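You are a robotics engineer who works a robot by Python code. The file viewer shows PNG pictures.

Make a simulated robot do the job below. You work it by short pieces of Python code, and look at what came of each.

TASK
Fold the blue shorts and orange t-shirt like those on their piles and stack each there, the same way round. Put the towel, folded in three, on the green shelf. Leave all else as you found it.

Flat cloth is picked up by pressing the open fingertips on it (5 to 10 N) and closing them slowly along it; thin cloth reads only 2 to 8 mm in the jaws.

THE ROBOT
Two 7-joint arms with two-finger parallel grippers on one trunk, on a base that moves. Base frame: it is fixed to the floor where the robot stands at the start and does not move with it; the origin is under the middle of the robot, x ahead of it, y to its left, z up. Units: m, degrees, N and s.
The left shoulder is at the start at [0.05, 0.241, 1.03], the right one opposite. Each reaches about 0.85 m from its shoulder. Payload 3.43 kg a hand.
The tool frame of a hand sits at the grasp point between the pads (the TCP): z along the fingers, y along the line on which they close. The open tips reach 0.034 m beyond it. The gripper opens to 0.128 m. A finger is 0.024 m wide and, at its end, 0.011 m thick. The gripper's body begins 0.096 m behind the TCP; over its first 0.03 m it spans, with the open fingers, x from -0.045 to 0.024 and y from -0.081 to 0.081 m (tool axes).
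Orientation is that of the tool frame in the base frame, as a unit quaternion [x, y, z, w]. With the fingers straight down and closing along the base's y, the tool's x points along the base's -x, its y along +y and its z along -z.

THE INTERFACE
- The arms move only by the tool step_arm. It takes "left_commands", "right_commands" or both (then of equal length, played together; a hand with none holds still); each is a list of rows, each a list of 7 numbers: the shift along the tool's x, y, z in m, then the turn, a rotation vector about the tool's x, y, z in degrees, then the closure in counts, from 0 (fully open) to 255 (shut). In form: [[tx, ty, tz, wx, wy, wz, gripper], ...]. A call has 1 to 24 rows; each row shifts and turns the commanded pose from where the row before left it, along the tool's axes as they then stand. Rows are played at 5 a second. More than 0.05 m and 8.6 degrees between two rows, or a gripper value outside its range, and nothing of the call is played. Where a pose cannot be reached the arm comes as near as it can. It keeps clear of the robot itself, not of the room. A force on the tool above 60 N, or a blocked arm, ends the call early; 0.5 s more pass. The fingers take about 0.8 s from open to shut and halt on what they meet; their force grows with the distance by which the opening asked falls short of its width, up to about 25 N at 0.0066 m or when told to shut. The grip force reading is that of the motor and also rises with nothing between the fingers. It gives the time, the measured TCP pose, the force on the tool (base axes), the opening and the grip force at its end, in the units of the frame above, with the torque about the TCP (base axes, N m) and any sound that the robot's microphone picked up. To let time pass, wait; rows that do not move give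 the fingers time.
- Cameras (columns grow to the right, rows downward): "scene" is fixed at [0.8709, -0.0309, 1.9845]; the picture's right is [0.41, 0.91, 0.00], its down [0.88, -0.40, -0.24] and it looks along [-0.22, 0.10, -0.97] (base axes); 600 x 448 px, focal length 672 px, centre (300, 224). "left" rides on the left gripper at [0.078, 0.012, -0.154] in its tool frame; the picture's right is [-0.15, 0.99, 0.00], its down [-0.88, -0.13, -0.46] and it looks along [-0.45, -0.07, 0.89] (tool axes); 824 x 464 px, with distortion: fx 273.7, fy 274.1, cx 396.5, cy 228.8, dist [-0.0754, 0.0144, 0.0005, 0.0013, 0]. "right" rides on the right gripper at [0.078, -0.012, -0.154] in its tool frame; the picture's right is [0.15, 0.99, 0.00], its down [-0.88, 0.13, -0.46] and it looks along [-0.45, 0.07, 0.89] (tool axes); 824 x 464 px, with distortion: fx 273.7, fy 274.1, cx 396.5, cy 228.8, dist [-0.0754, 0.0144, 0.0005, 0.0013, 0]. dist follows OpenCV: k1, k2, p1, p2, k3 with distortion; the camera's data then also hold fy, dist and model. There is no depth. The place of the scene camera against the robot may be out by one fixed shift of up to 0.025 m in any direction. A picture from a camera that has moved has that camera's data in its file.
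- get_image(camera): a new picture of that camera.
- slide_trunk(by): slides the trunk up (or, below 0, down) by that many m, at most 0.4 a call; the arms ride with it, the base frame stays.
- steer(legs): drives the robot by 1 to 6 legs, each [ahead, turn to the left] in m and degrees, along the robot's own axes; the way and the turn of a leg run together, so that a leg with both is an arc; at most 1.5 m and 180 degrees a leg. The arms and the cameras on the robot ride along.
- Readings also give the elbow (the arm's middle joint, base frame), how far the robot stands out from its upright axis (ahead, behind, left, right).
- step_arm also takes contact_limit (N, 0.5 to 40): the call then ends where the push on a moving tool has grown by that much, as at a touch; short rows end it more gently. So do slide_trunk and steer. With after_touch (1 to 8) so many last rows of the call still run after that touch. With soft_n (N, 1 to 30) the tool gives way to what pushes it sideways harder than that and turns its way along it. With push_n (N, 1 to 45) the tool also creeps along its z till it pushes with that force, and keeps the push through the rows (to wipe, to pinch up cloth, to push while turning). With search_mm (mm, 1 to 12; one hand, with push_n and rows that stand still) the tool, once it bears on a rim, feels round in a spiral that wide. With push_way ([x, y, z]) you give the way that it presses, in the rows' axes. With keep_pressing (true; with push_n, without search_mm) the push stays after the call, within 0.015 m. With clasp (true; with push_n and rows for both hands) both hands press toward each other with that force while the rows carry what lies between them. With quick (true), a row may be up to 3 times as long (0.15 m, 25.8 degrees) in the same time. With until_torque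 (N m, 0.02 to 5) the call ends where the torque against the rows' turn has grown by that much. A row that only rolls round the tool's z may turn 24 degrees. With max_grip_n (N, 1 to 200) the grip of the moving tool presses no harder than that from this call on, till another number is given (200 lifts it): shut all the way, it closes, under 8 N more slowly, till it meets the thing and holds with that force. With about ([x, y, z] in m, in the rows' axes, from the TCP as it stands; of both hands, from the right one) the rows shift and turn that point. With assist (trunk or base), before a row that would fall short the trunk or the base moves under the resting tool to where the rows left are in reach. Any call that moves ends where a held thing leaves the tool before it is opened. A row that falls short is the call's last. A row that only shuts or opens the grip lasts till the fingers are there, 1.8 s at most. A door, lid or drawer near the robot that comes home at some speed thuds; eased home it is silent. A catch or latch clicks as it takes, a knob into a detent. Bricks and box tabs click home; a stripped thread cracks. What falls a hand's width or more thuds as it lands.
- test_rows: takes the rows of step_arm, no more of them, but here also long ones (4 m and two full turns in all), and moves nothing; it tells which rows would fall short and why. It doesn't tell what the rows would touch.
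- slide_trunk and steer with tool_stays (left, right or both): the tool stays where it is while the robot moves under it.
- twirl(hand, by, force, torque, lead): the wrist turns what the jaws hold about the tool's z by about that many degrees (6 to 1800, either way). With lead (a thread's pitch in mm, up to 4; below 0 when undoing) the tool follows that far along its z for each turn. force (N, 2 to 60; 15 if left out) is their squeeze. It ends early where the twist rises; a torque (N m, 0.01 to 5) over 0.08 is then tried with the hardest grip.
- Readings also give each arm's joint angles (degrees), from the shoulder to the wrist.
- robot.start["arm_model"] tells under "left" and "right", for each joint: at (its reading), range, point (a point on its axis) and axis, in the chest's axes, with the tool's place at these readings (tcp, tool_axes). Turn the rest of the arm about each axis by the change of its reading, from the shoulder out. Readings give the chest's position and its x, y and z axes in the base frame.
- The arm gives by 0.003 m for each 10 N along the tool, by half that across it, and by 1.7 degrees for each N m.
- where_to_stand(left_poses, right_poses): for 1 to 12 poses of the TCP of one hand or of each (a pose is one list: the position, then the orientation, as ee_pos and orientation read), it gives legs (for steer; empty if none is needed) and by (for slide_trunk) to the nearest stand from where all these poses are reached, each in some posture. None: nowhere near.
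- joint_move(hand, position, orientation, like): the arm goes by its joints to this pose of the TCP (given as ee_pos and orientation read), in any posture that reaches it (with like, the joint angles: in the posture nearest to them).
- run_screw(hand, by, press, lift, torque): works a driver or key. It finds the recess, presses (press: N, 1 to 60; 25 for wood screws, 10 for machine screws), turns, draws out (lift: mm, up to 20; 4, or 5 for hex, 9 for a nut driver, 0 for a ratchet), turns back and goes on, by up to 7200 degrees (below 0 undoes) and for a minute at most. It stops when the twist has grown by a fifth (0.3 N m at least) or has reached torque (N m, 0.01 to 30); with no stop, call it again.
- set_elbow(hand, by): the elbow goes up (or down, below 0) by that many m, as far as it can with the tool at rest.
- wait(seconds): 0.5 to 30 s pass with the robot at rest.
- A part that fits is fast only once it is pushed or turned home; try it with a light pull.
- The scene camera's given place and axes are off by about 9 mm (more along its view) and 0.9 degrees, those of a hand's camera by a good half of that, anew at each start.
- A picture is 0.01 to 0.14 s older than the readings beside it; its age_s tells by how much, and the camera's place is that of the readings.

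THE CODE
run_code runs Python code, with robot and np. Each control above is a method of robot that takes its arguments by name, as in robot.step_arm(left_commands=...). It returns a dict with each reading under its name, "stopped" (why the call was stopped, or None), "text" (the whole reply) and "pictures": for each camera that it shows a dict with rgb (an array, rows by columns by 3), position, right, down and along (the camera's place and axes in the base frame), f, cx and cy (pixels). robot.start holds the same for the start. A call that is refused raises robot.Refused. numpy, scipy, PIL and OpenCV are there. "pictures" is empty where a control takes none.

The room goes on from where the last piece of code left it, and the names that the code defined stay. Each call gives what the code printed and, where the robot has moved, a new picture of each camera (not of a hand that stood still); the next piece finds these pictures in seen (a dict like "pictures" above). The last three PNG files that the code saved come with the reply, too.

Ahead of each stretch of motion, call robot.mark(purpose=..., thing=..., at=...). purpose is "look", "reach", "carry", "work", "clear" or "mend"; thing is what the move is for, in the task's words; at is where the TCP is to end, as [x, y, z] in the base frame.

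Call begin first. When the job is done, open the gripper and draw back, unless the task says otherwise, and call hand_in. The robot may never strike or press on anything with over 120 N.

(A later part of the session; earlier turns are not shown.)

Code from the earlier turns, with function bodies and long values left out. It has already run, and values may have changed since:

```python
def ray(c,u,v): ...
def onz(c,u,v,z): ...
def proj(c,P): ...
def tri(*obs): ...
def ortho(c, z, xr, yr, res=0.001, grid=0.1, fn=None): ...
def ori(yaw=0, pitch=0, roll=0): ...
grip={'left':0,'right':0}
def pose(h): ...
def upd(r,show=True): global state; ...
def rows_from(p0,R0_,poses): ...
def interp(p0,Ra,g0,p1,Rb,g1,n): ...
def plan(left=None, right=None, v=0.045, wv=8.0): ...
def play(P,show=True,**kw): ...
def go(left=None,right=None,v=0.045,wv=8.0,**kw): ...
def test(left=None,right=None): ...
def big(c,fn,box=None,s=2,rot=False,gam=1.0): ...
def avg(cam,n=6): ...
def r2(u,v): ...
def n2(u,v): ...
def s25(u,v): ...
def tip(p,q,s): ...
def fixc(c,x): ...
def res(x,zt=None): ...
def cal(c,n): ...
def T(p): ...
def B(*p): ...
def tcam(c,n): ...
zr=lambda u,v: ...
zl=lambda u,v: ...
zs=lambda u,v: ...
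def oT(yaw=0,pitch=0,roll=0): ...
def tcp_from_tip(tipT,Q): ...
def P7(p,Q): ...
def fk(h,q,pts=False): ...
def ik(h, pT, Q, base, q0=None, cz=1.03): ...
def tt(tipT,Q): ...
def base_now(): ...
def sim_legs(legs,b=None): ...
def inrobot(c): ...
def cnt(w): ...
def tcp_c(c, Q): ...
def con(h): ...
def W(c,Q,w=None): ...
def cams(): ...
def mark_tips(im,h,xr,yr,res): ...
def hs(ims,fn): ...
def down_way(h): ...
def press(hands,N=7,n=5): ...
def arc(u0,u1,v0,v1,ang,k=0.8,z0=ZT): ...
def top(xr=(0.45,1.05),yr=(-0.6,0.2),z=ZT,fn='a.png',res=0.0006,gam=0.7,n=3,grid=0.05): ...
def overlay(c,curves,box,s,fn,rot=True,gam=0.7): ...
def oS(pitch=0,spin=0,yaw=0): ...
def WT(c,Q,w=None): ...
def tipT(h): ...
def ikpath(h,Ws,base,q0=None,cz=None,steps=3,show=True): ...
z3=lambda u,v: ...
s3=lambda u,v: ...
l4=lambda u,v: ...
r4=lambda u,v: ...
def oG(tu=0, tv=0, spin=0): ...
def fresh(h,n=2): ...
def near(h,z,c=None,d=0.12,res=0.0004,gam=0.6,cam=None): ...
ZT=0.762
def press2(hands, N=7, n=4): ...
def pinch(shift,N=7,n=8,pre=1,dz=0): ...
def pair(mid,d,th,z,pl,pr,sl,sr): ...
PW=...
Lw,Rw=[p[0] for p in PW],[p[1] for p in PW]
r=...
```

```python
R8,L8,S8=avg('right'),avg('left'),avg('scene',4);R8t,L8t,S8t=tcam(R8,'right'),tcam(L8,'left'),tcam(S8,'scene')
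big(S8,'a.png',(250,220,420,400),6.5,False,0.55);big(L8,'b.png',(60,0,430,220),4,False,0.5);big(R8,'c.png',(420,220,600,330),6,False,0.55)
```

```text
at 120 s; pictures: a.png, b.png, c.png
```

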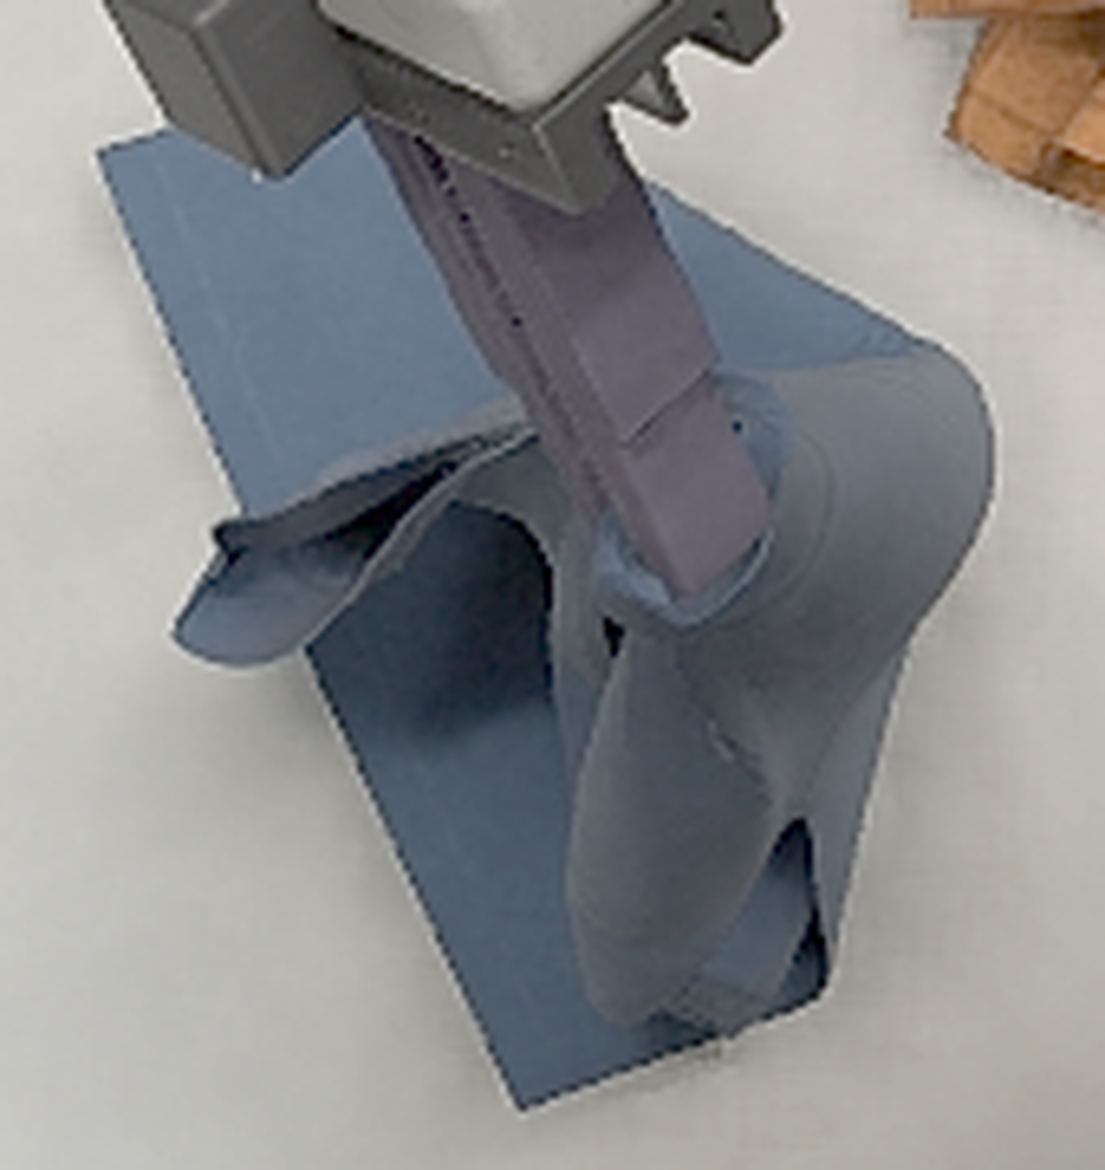

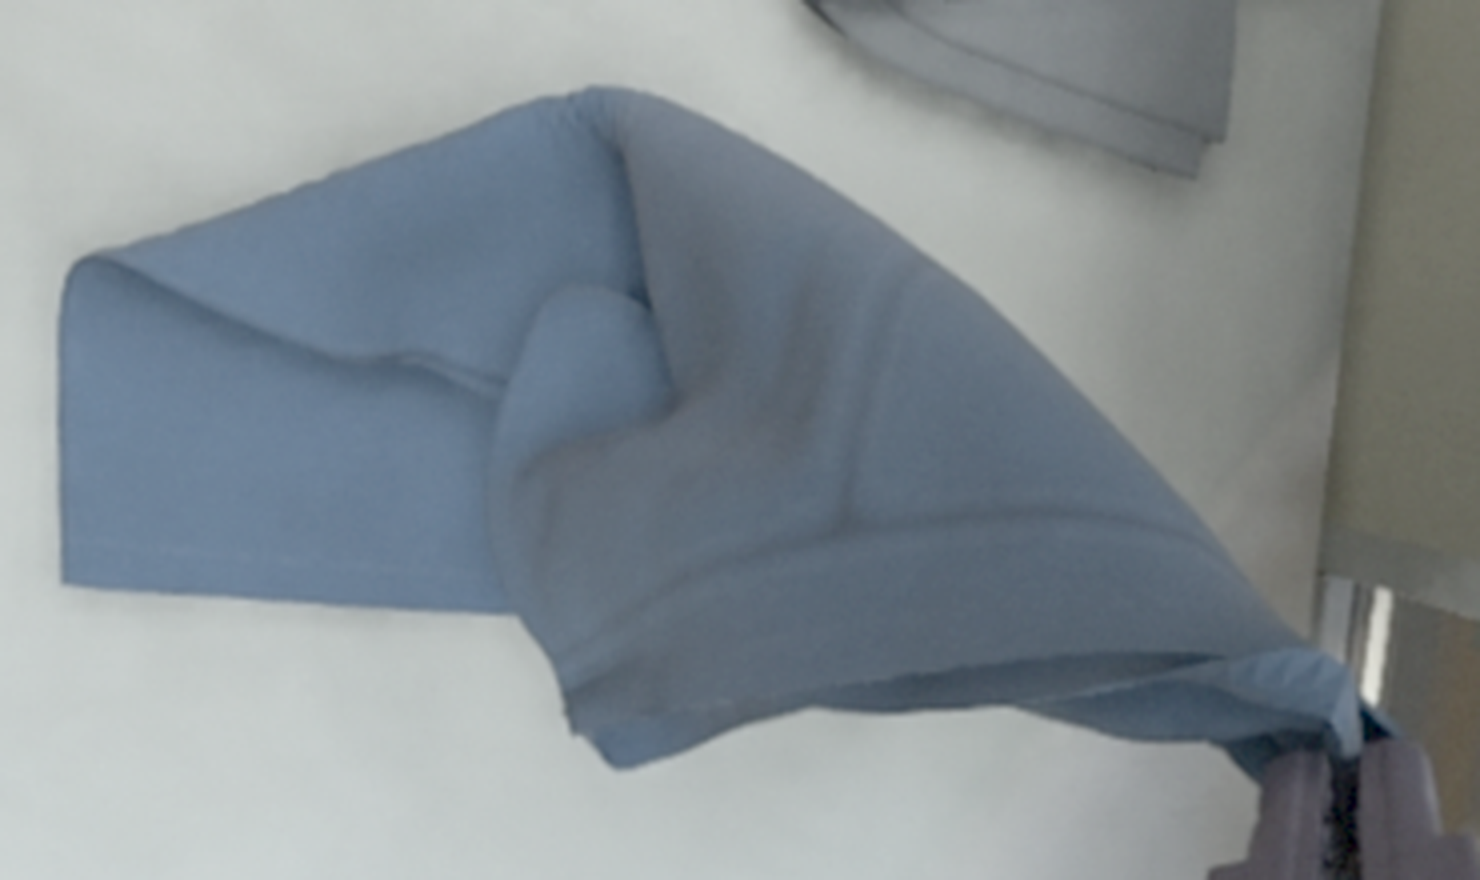

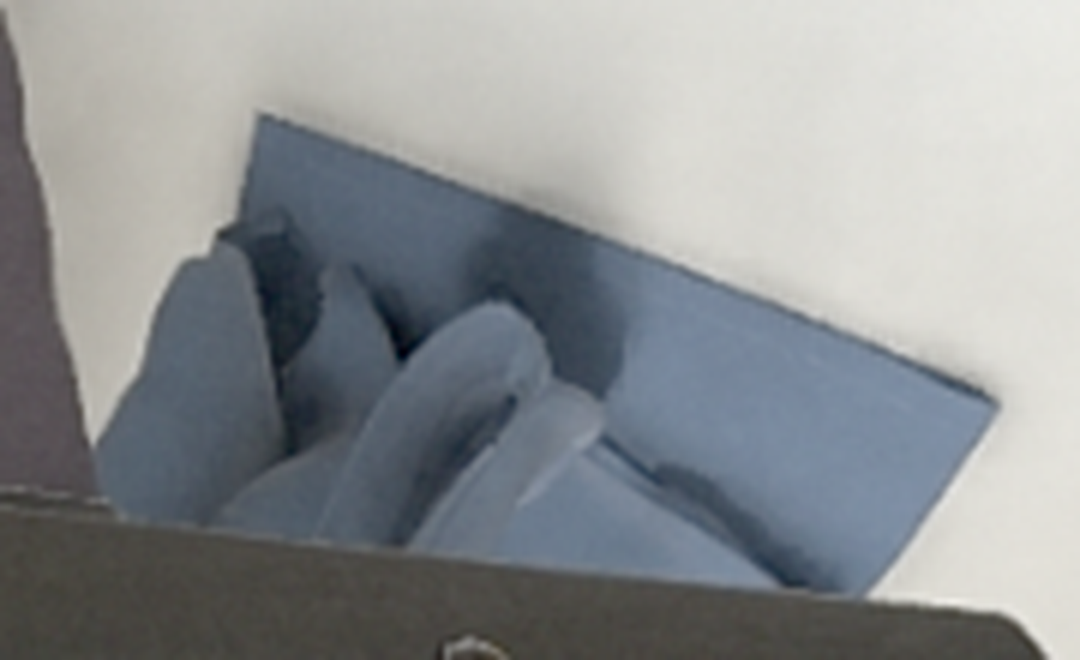

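```python
s8=lambda u,v:(250+u/6.5-0.5,220+v/6.5-0.5);l8=lambda u,v:(60+u/4-0.5,v/4-0.5);r8=lambda u,v:(420+u/6-0.5,220+v/6-0.5)
print('a',tri((S8t,*s8(178,638)),(L8t,*l8(620,768)),(R8t,*r8(500,305))))
print('b',tri((S8t,*s8(215,530)),(L8t,*l8(572,732)),(R8t,*r8(597,398))))
print('c',tri((S8t,*s8(222,560)),(L8t,*l8(590,740)),(R8t,*r8(548,375))))
print('hem',onz(S8t,*s8(100,152),ZT).round(3),onz(S8t,*s8(522,1110),ZT).round(3))
print('band',tri((S8t,*s8(450,470)),(L8t,*l8(830,708))))
```

```text
a (array([ 0.7483, -0.108 ,  0.859 ]), [0.004, 0.0019, 0.0027])
b (array([ 0.7265, -0.0876,  0.8629]), [0.002, 0.0103, 0.0103])
c (array([ 0.7356, -0.0911,  0.865 ]), [0.0033, 0.006, 0.0045])
hem [ 0.609 -0.053  0.762] [ 0.888 -0.091  0.762]
band (array([ 0.7636, -0.0426,  1.0291]), [0.0037, 0.0037])
at 120 s; pictures: none, as the robot has not moved
```

```python
Q=oG(0,62,90)
Rw=[WT([0.735,-0.27,1.02],oG(20,35,85),0.06),WT([0.738,-0.145,0.895],Q,0.06)]
r=test(None,Rw)
if 'every row is in reach' in r['text']:
    robot.mark(purpose="mend",thing="the slipped waist corner of the blue shorts",at=list(map(float,Rw[-1][0])))
    r=go(None,Rw);print(tipT('right'),r['right_joint angles'])
    R9=avg('right');R9t=tcam(R9,'right');big(R9,'a.png',(290,60,510,290),5,False,0.6)
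```

```text
every row is in reach
t 122.4 stopped None
  left [0.7851, 0.0666, 1.1896] [0.513, 0.772, 0.252, 0.28] F [-0.6, -0.4, -3.1] w 0.0044 gf 25.0
  right [0.7544, -0.0839, 0.9109] [0.64, -0.568, -0.386, -0.345] F [2.4, -3.8, -0.1] w 0.0598 gf 0.1
[ 0.7386 -0.1456  0.8951] [78.7, 66.5, -97.6, 114.8, 132.2, -25.1, -62.7]
at 123 s; pictures: scene, right, a.png
```

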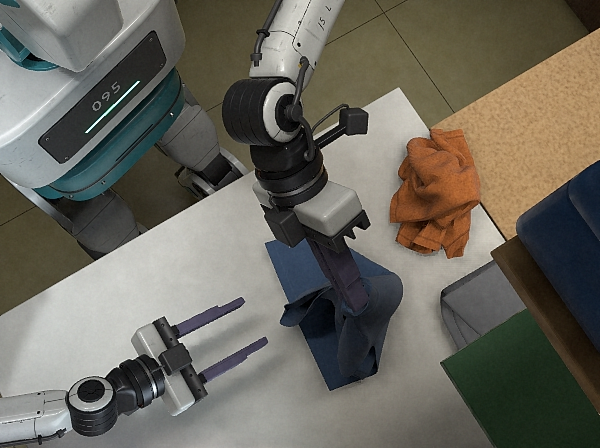

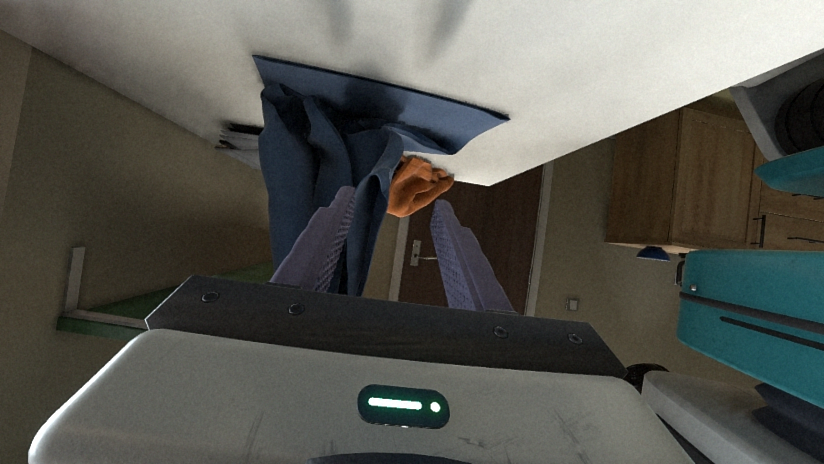

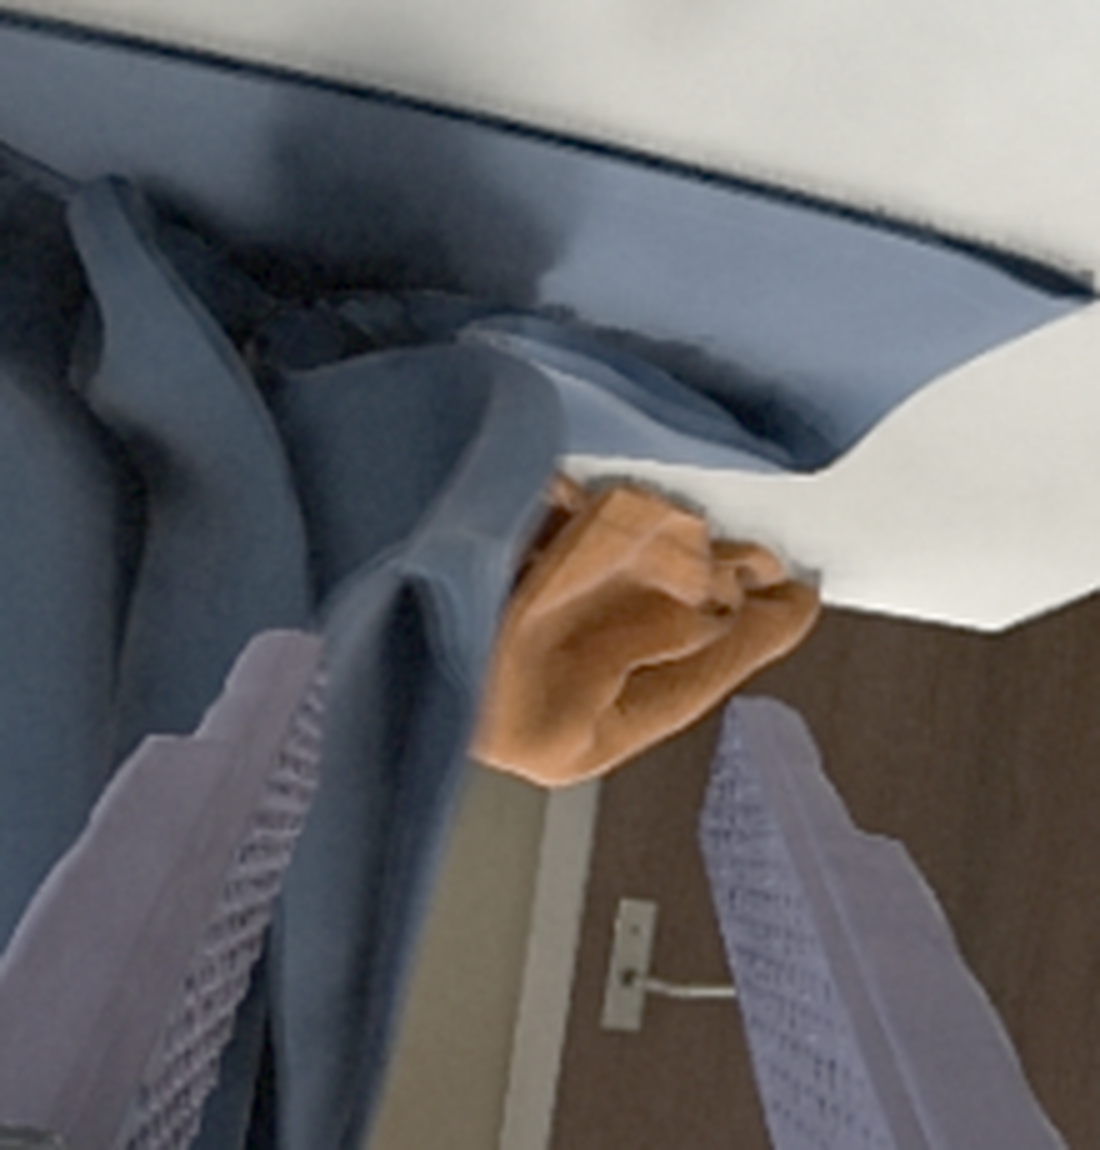

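```python
S9,L9,R9=avg('scene',4),avg('left'),avg('right');S9t,L9t,R9t=tcam(S9,'scene'),tcam(L9,'left'),tcam(R9,'right')
big(S9,'a.png',(220,260,360,370),8,False,0.55);big(L9,'b.png',(140,100,300,220),6,False,0.5);big(R9,'c.png',(310,100,450,300),5,False,0.55)
```

```text
at 123 s; pictures: a.png, b.png, c.png
```

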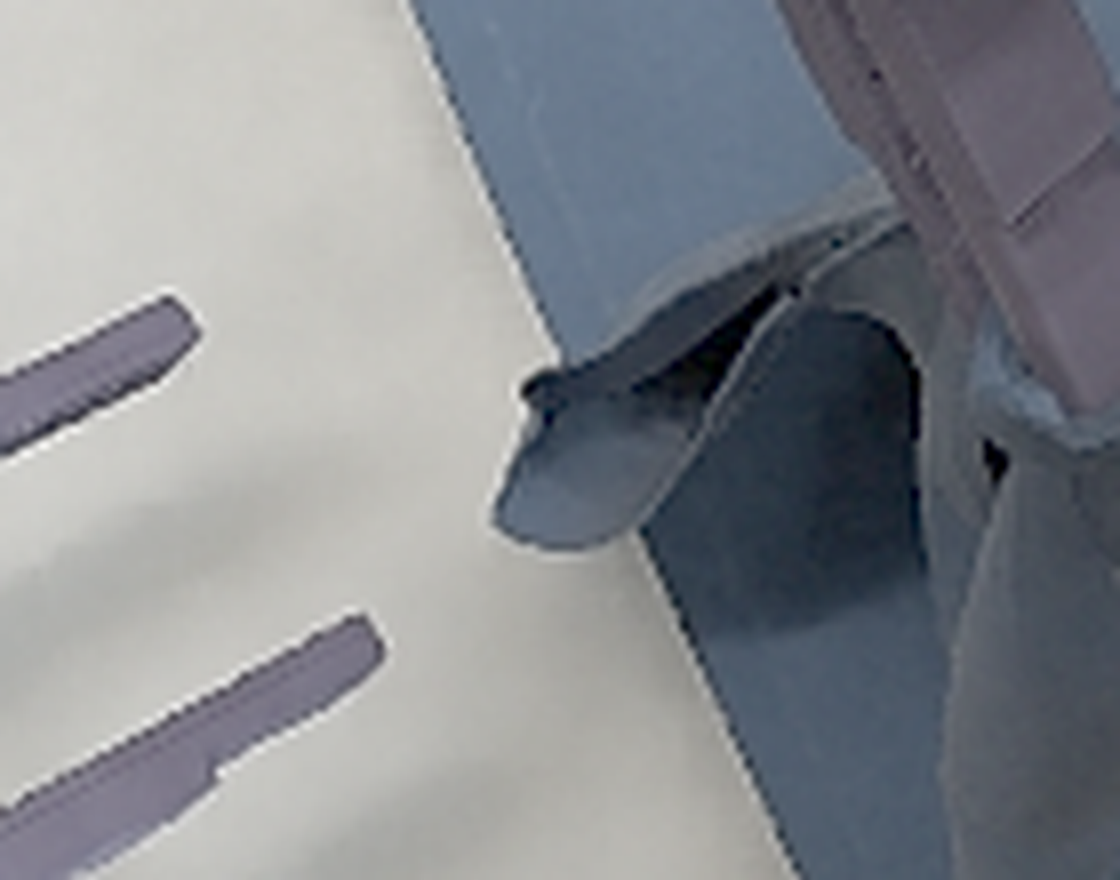

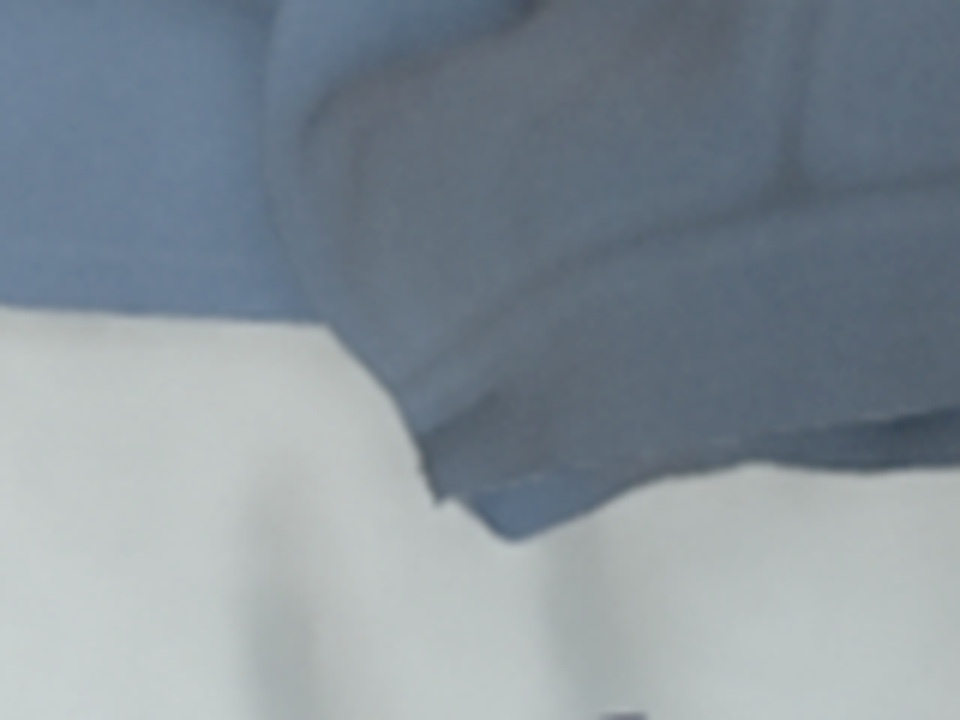

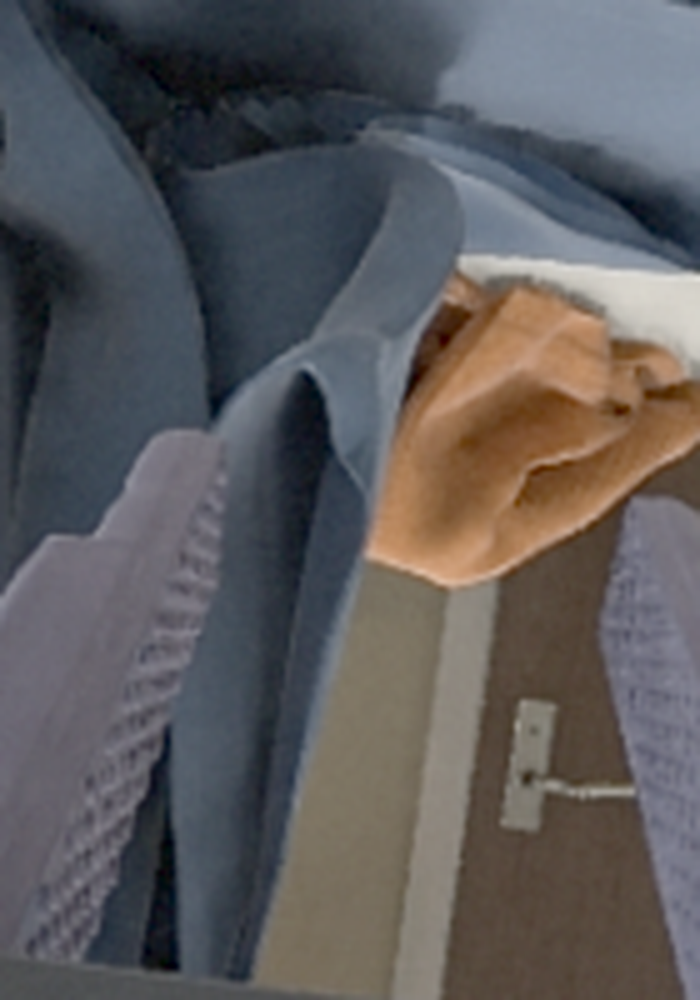

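```python
s9=lambda u,v:(220+u/8-0.5,260+v/8-0.5);l9=lambda u,v:(140+u/6-0.5,100+v/6-0.5);r9=lambda u,v:(310+u/5-0.5,100+v/5-0.5)
a=tri((S9t,*s9(495,522)),(L9t,*l9(515,542)),(R9t,*r9(305,368)));b=tri((S9t,*s9(525,385)),(L9t,*l9(438,500)),(R9t,*r9(368,495)));print(a,b)
print(tri((S9t,*s9(495,522)),(R9t,*r9(305,368))),tri((S9t,*s9(525,385)),(R9t,*r9(368,495))))
```

```text
(array([ 0.7599, -0.1063,  0.8623]), [0.0018, 0.0039, 0.0022]) (array([ 0.7428, -0.0878,  0.8811]), [0.003, 0.0027, 0.0006])
(array([ 0.758 , -0.1068,  0.8616]), [0.0002, 0.0002]) (array([ 0.7415, -0.0885,  0.8808]), [0.0016, 0.0016])
at 123 s; pictures: none, as the robot has not moved
```

```python
def shut(hands):
    r=robot.step_arm(**{h+'_commands':[[0,0,0,0,0,0,255]]*2 for h in hands})
    for h in hands: grip[h]=255
    return upd(r)
Q=oG(0,62,90)
r=go(None,[WT([0.754,-0.115,0.888],Q,0.057),WT([0.753,-0.064,0.869],Q,0.057)],v=0.02,show=False)
r=shut(['right']);print(tipT('right'))
```

```text
t 130.3 stopped None
  left [0.7852, 0.0671, 1.1894] [0.513, 0.772, 0.252, 0.28] F [-0.1, -1.4, -2.4] w 0.0044 gf 24.9
  right [0.7578, -0.0004, 0.8847] [0.644, -0.568, -0.384, -0.339] F [2.6, -4.2, -0.6] w 0.0037 gf 7.7
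[ 0.752  -0.0634  0.8685]
at 130 s; pictures: scene, right
```

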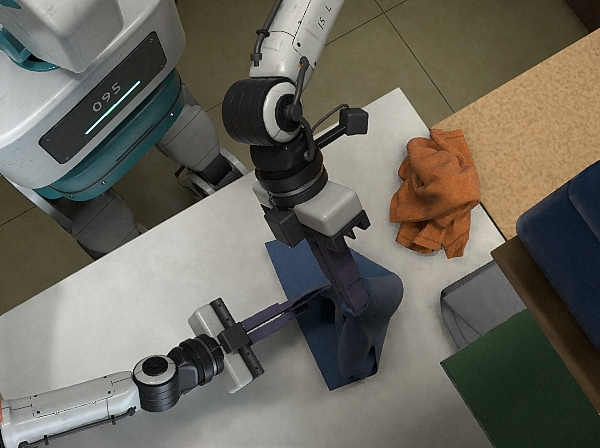

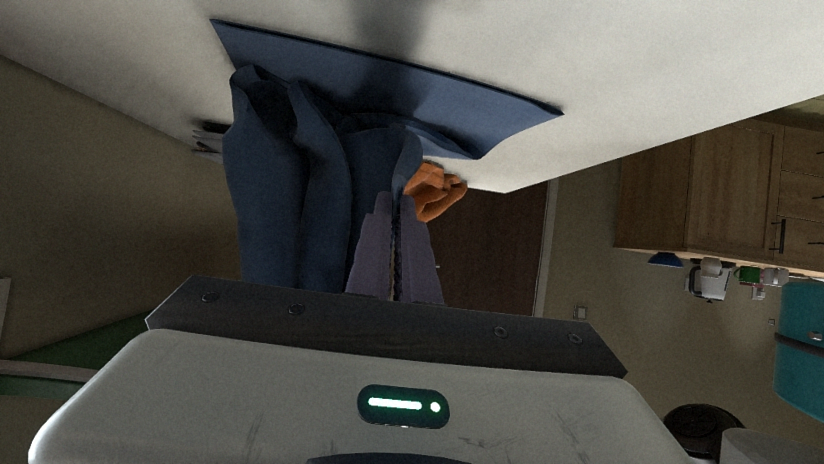

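```python
Lw=[WT([0.81,-0.04,1.19],oG(45,0,-80)),WT([0.80,-0.06,1.23],oG(50,0,-88)),WT([0.80,-0.08,1.27],oG(55,0,-90))]
Rw=[WT([0.765,-0.19,0.945],oG(10,45,90)),WT([0.785,-0.32,1.10],oG(30,20,90)),WT([0.80,-0.378,1.27],oG(55,0,90))]
for a,b in zip(Lw,Rw): print(np.linalg.norm(a[0]+a[1].apply([0,0,.034])-b[0]-b[1].apply([0,0,.034])))
r=test(Lw,Rw)
if 'every row is in reach' in r['text']:
    r=go(Lw,Rw,v=0.035,max_grip_n=25);print(tipT('left'),tipT('right'),r['left_joint angles'],r['right_joint angles'])
```

```text
0.29077482697097423
0.2910755915565577
0.29800000000000004
every row is in reach
t 134.2 stopped None
  left [0.7759, 0.0082, 1.2904] [0.59, 0.66, 0.341, 0.316] F [2.3, -11.1, -2.9] w 0.0044 gf 25.2
  right [0.8135, -0.2787, 1.2896] [0.669, -0.584, 0.301, -0.348] F [-1.6, 9.3, -3.3] w 0.0037 gf 7.8
[ 0.799  -0.0878  1.2711] [ 0.801  -0.3758  1.27  ] [142.0, 16.6, -95.9, 91.4, 92.1, -69.1, -25.7] [155.1, 59.6, -99.2, 117.0, 88.3, -98.6, -24.0]
at 134 s; pictures: scene, right, left
```

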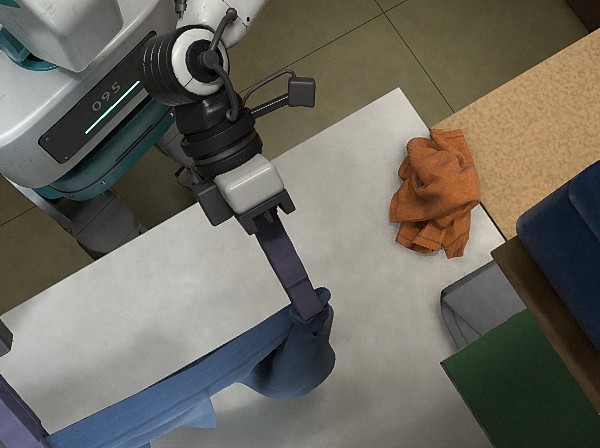

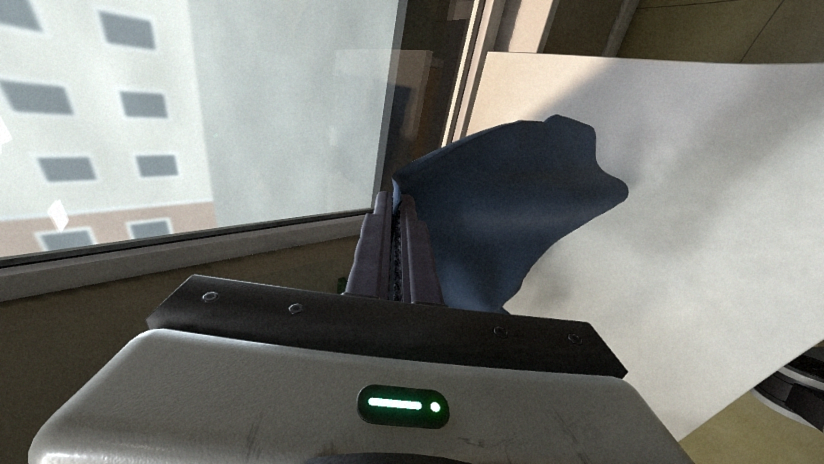

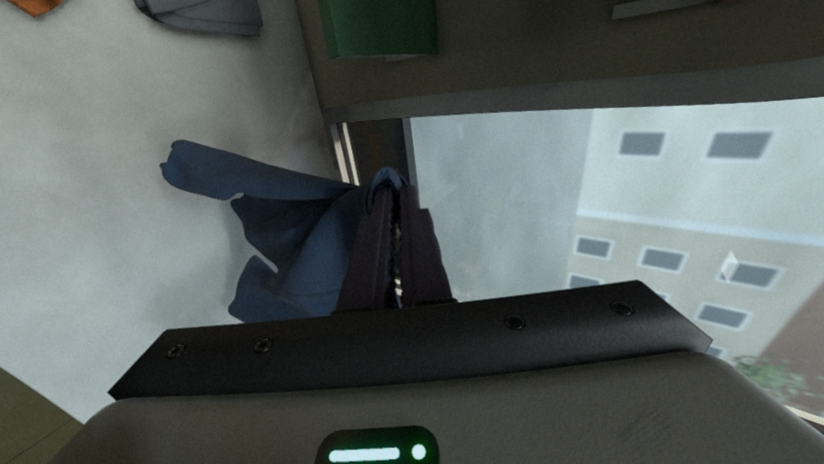

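```python
r=go([WT([0.80,-0.092,1.27],oG(55,0,-90))],[WT([0.80,-0.37,1.27],oG(55,0,90))])
RA,LA,SA=avg('right'),avg('left'),avg('scene',4);RAt,LAt,SAt=tcam(RA,'right'),tcam(LA,'left'),tcam(SA,'scene')
big(SA,'a.png',(20,260,360,448),4.5,False,0.55);big(LA,'b.png',(140,120,440,340),5,False,0.45);big(RA,'c.png',(370,90,650,330),4.5,False,0.45)
```

```text
t 138.5 stopped None
  left [0.7785, 0.0071, 1.2893] [0.586, 0.668, 0.347, 0.3] F [0.0, -5.4, -2.0] w 0.0044 gf 25.1
  right [0.8125, -0.2749, 1.2894] [0.662, -0.59, 0.309, -0.344] F [-2.3, 1.5, -0.5] w 0.0037 gf 8.0
at 141 s; pictures: scene, right, a.png, b.png, c.png
```

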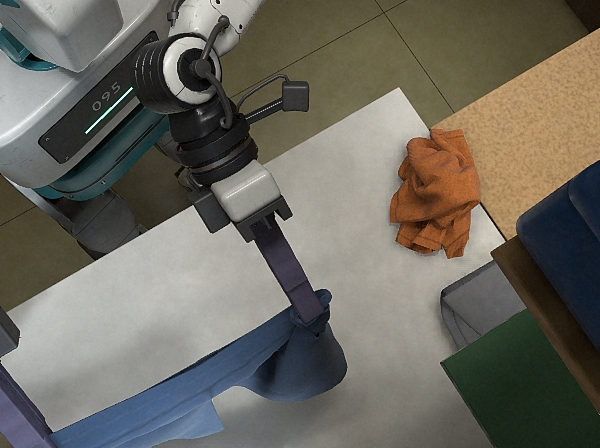

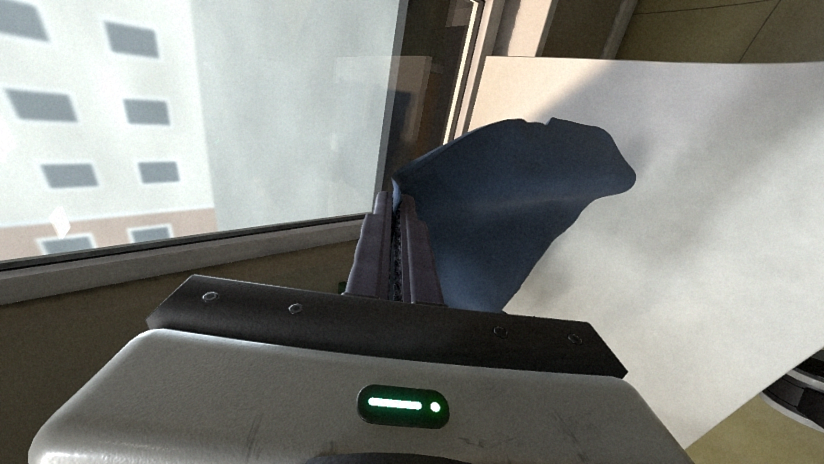

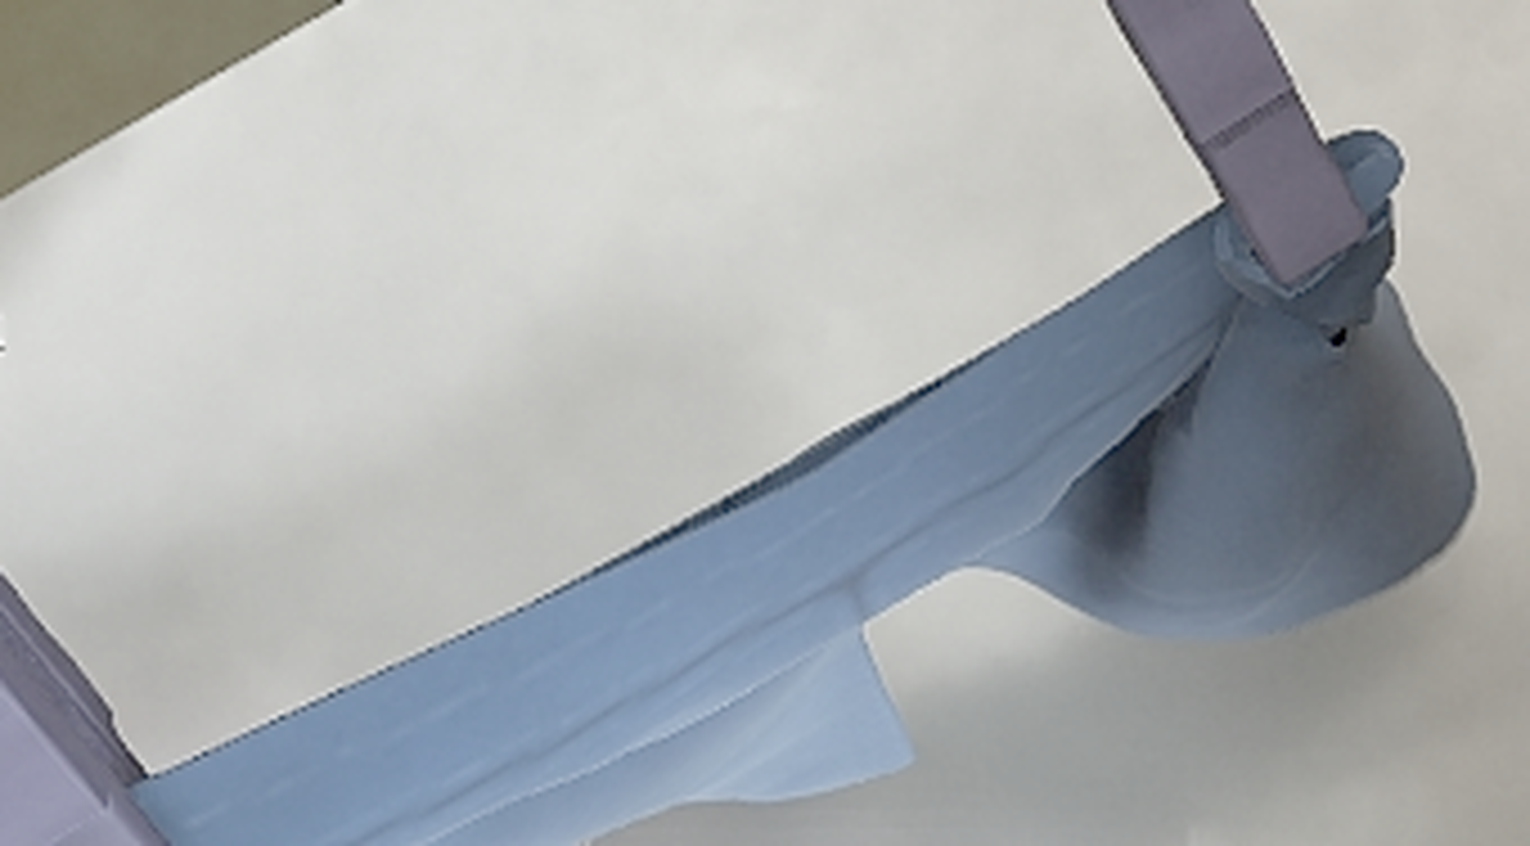

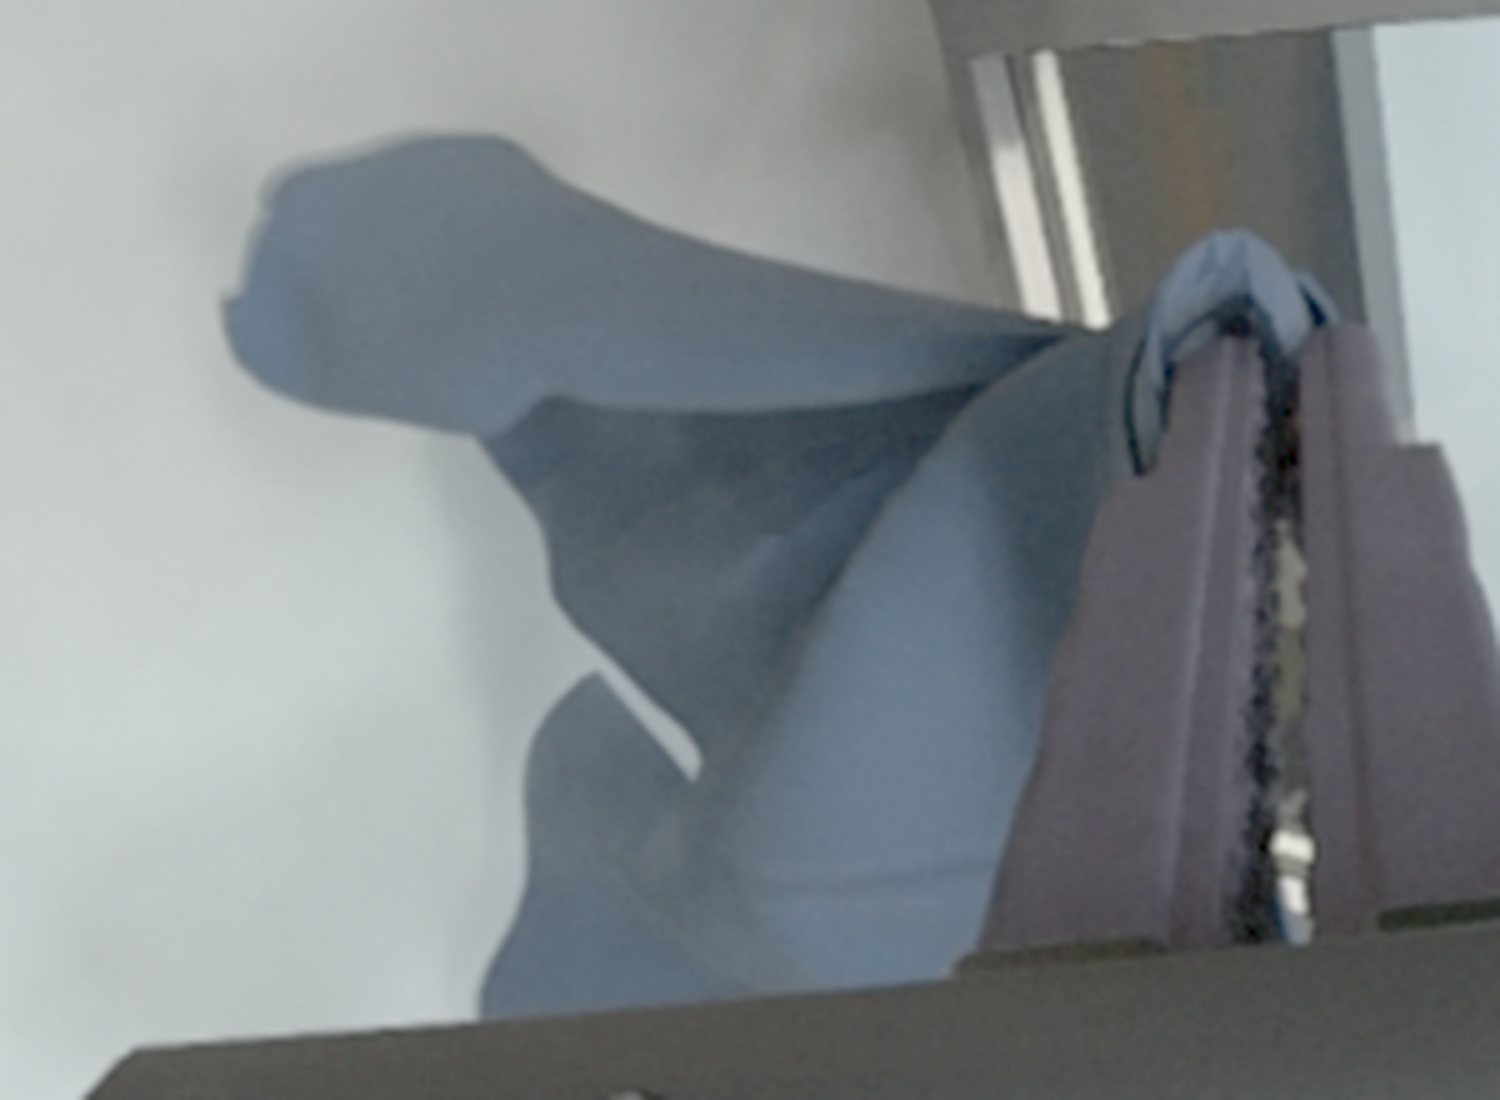

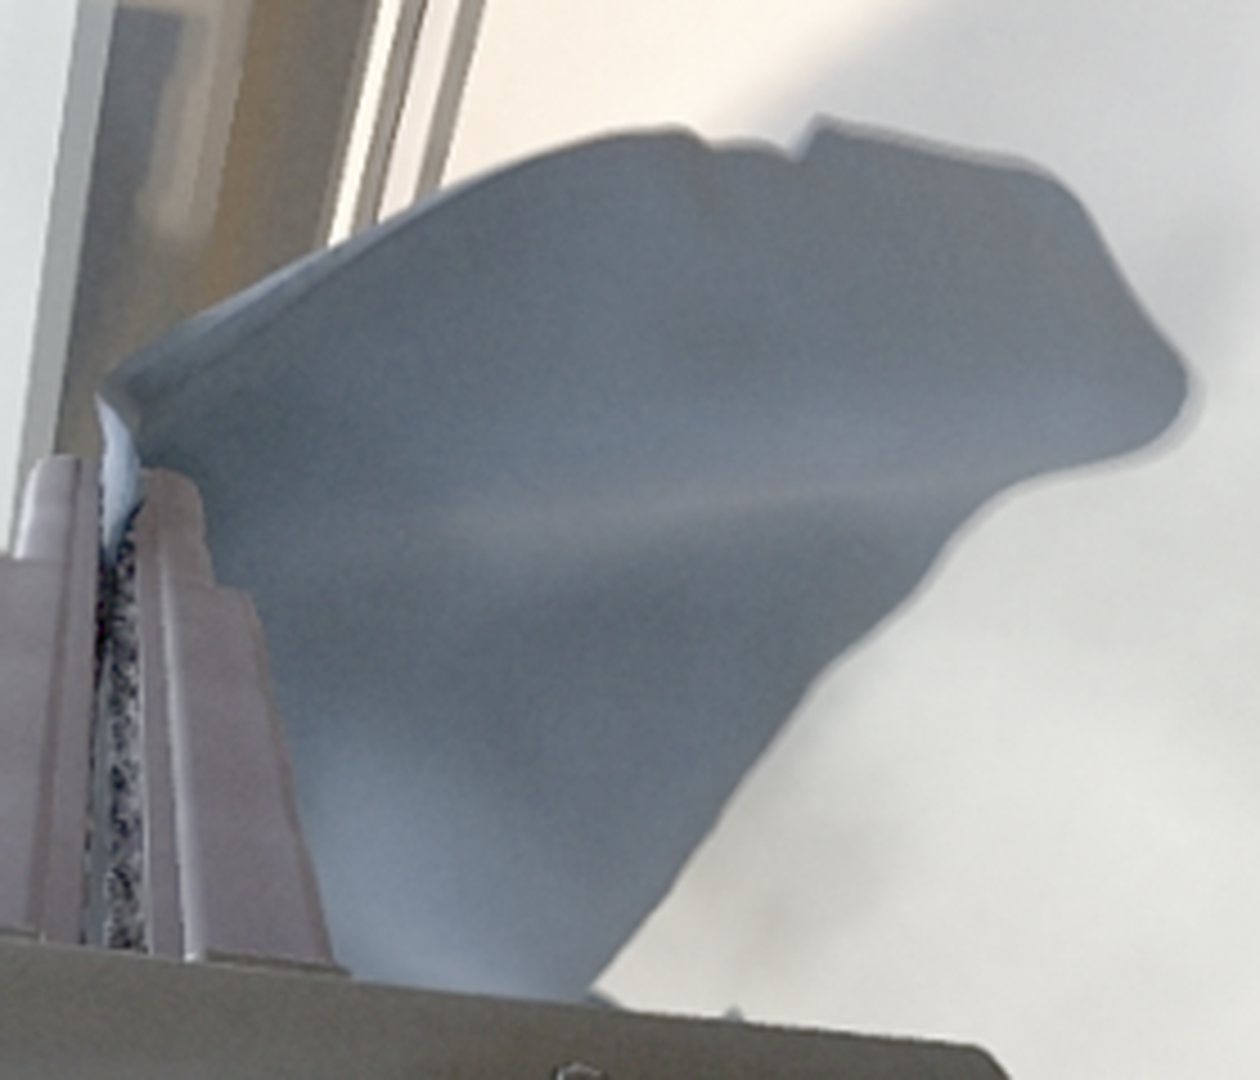

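```python
Lw=[WT([0.80,-0.09,1.27],oG(55,0,0)),WT([0.80,-0.075,1.27],oG(55,0,88))]
Rw=[WT([0.80,-0.372,1.27],oG(55,0,90)),WT([0.80,-0.38,1.27],oG(55,0,90))]
r=test(Lw,Rw)
if 'every row is in reach' in r['text']:
    r=go(Lw,Rw,wv=8.4);print(tipT('left'),tipT('right'),r['left_joint angles'],r['right_joint angles'])
    big(avg('scene',3),'a.png',(20,240,380,448),4.2,False,0.55)
```

```text
every row is in reach
t 145.9 stopped None
  left [0.7759, 0.0228, 1.2892] [0.654, -0.6, 0.295, -0.355] F [0.9, -1.9, -2.6] w 0.0041 gf 25.5
  right [0.8139, -0.282, 1.2892] [0.665, -0.588, 0.307, -0.343] F [-2.9, -1.6, -1.7] w 0.0037 gf 7.5
[ 0.8007 -0.0721  1.2697] [ 0.801  -0.3798  1.2696] [144.3, 17.1, -99.5, 91.3, 94.0, -68.1, 151.0] [154.9, 59.5, -99.1, 117.2, 87.7, -99.5, -23.7]
at 146 s; pictures: scene, right, left, a.png
```

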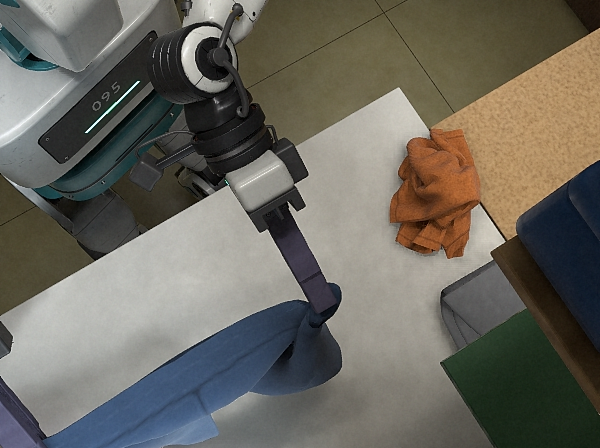

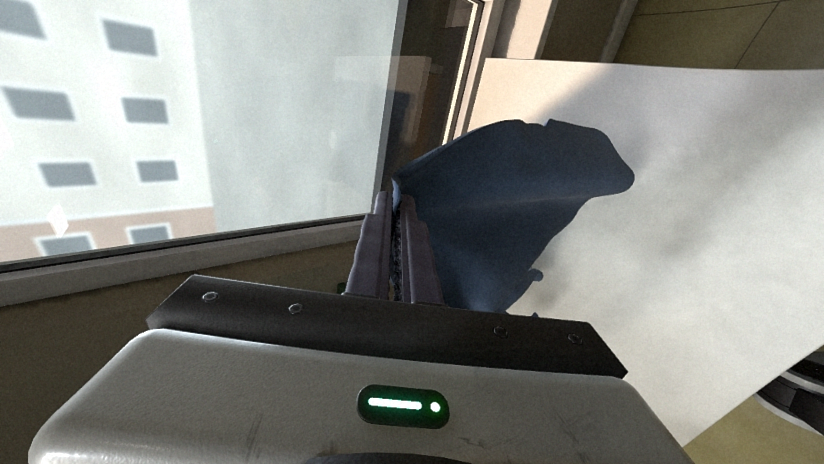

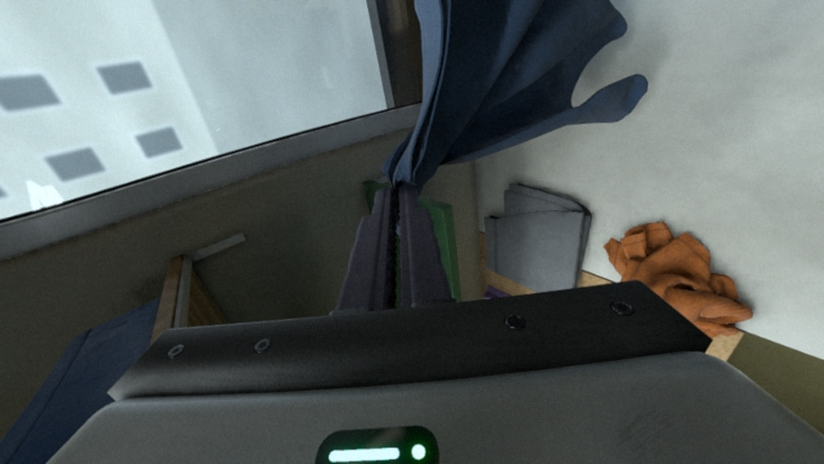

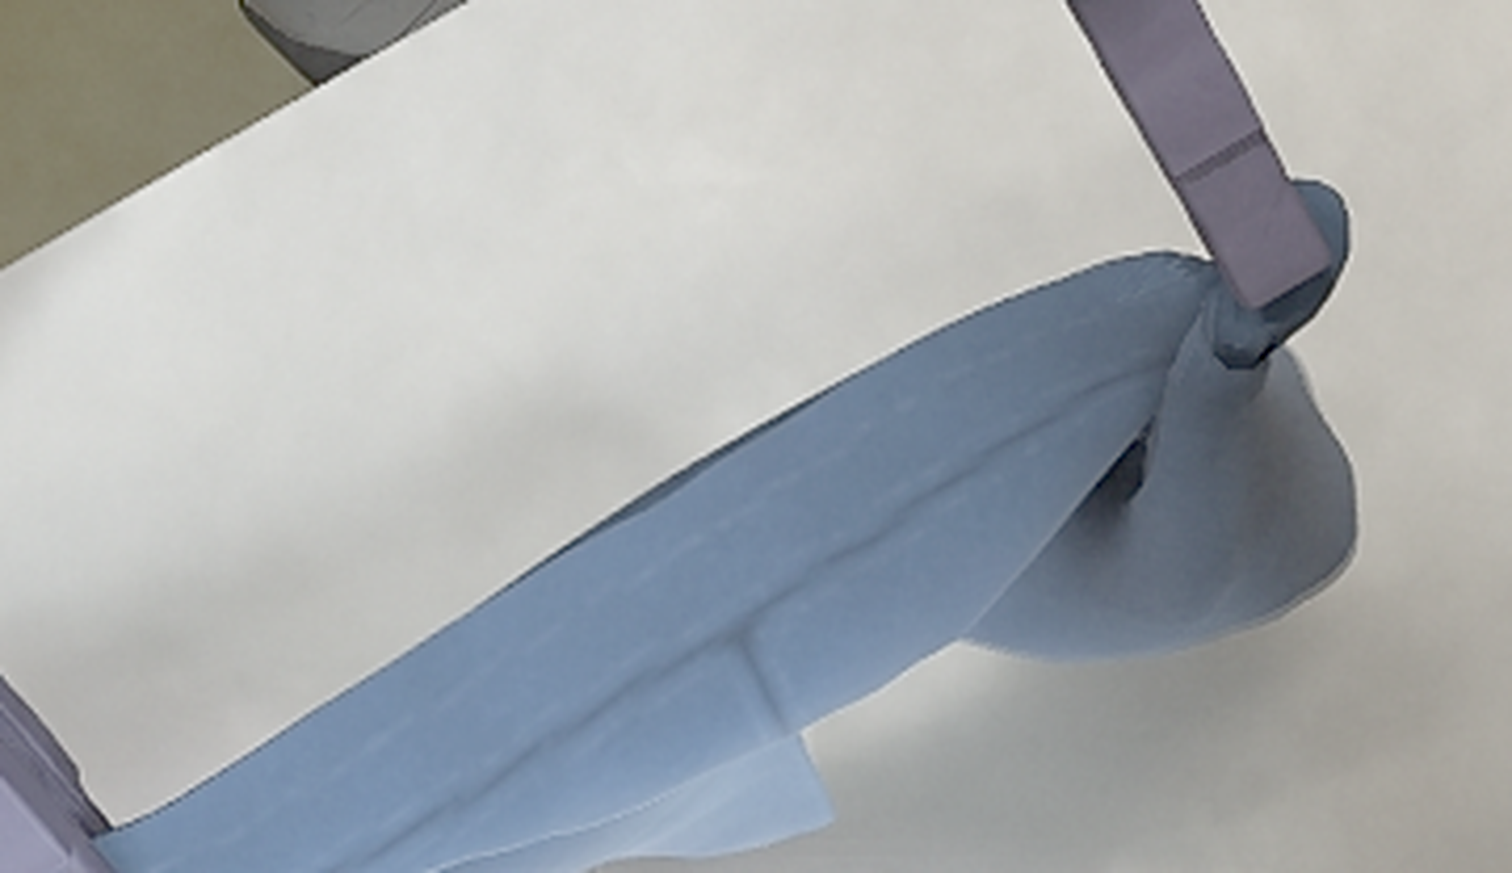

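```python
r=go([WT([0.80,-0.062,1.27],oG(55,0,88))],[WT([0.80,-0.395,1.27],oG(55,0,90))],v=0.008);print(tipT('left'),tipT('right'))
big(avg('scene',3),'a.png',(200,260,380,420),7,False,0.55);big(avg('left'),'b.png',(350,0,670,230),4.5,False,0.45)
```

```text
t 150.8 stopped None
  left [0.7738, 0.0322, 1.2894] [0.653, -0.6, 0.3, -0.351] F [0.7, -4.3, -2.5] w 0.0041 gf 24.9
  right [0.8145, -0.297, 1.2889] [0.664, -0.588, 0.305, -0.348] F [-3.0, 3.0, -2.6] w 0.0037 gf 8.0
[ 0.7998 -0.0629  1.2699] [ 0.7998 -0.3945  1.2694]
at 152 s; pictures: scene, right, left, a.png, b.png
```

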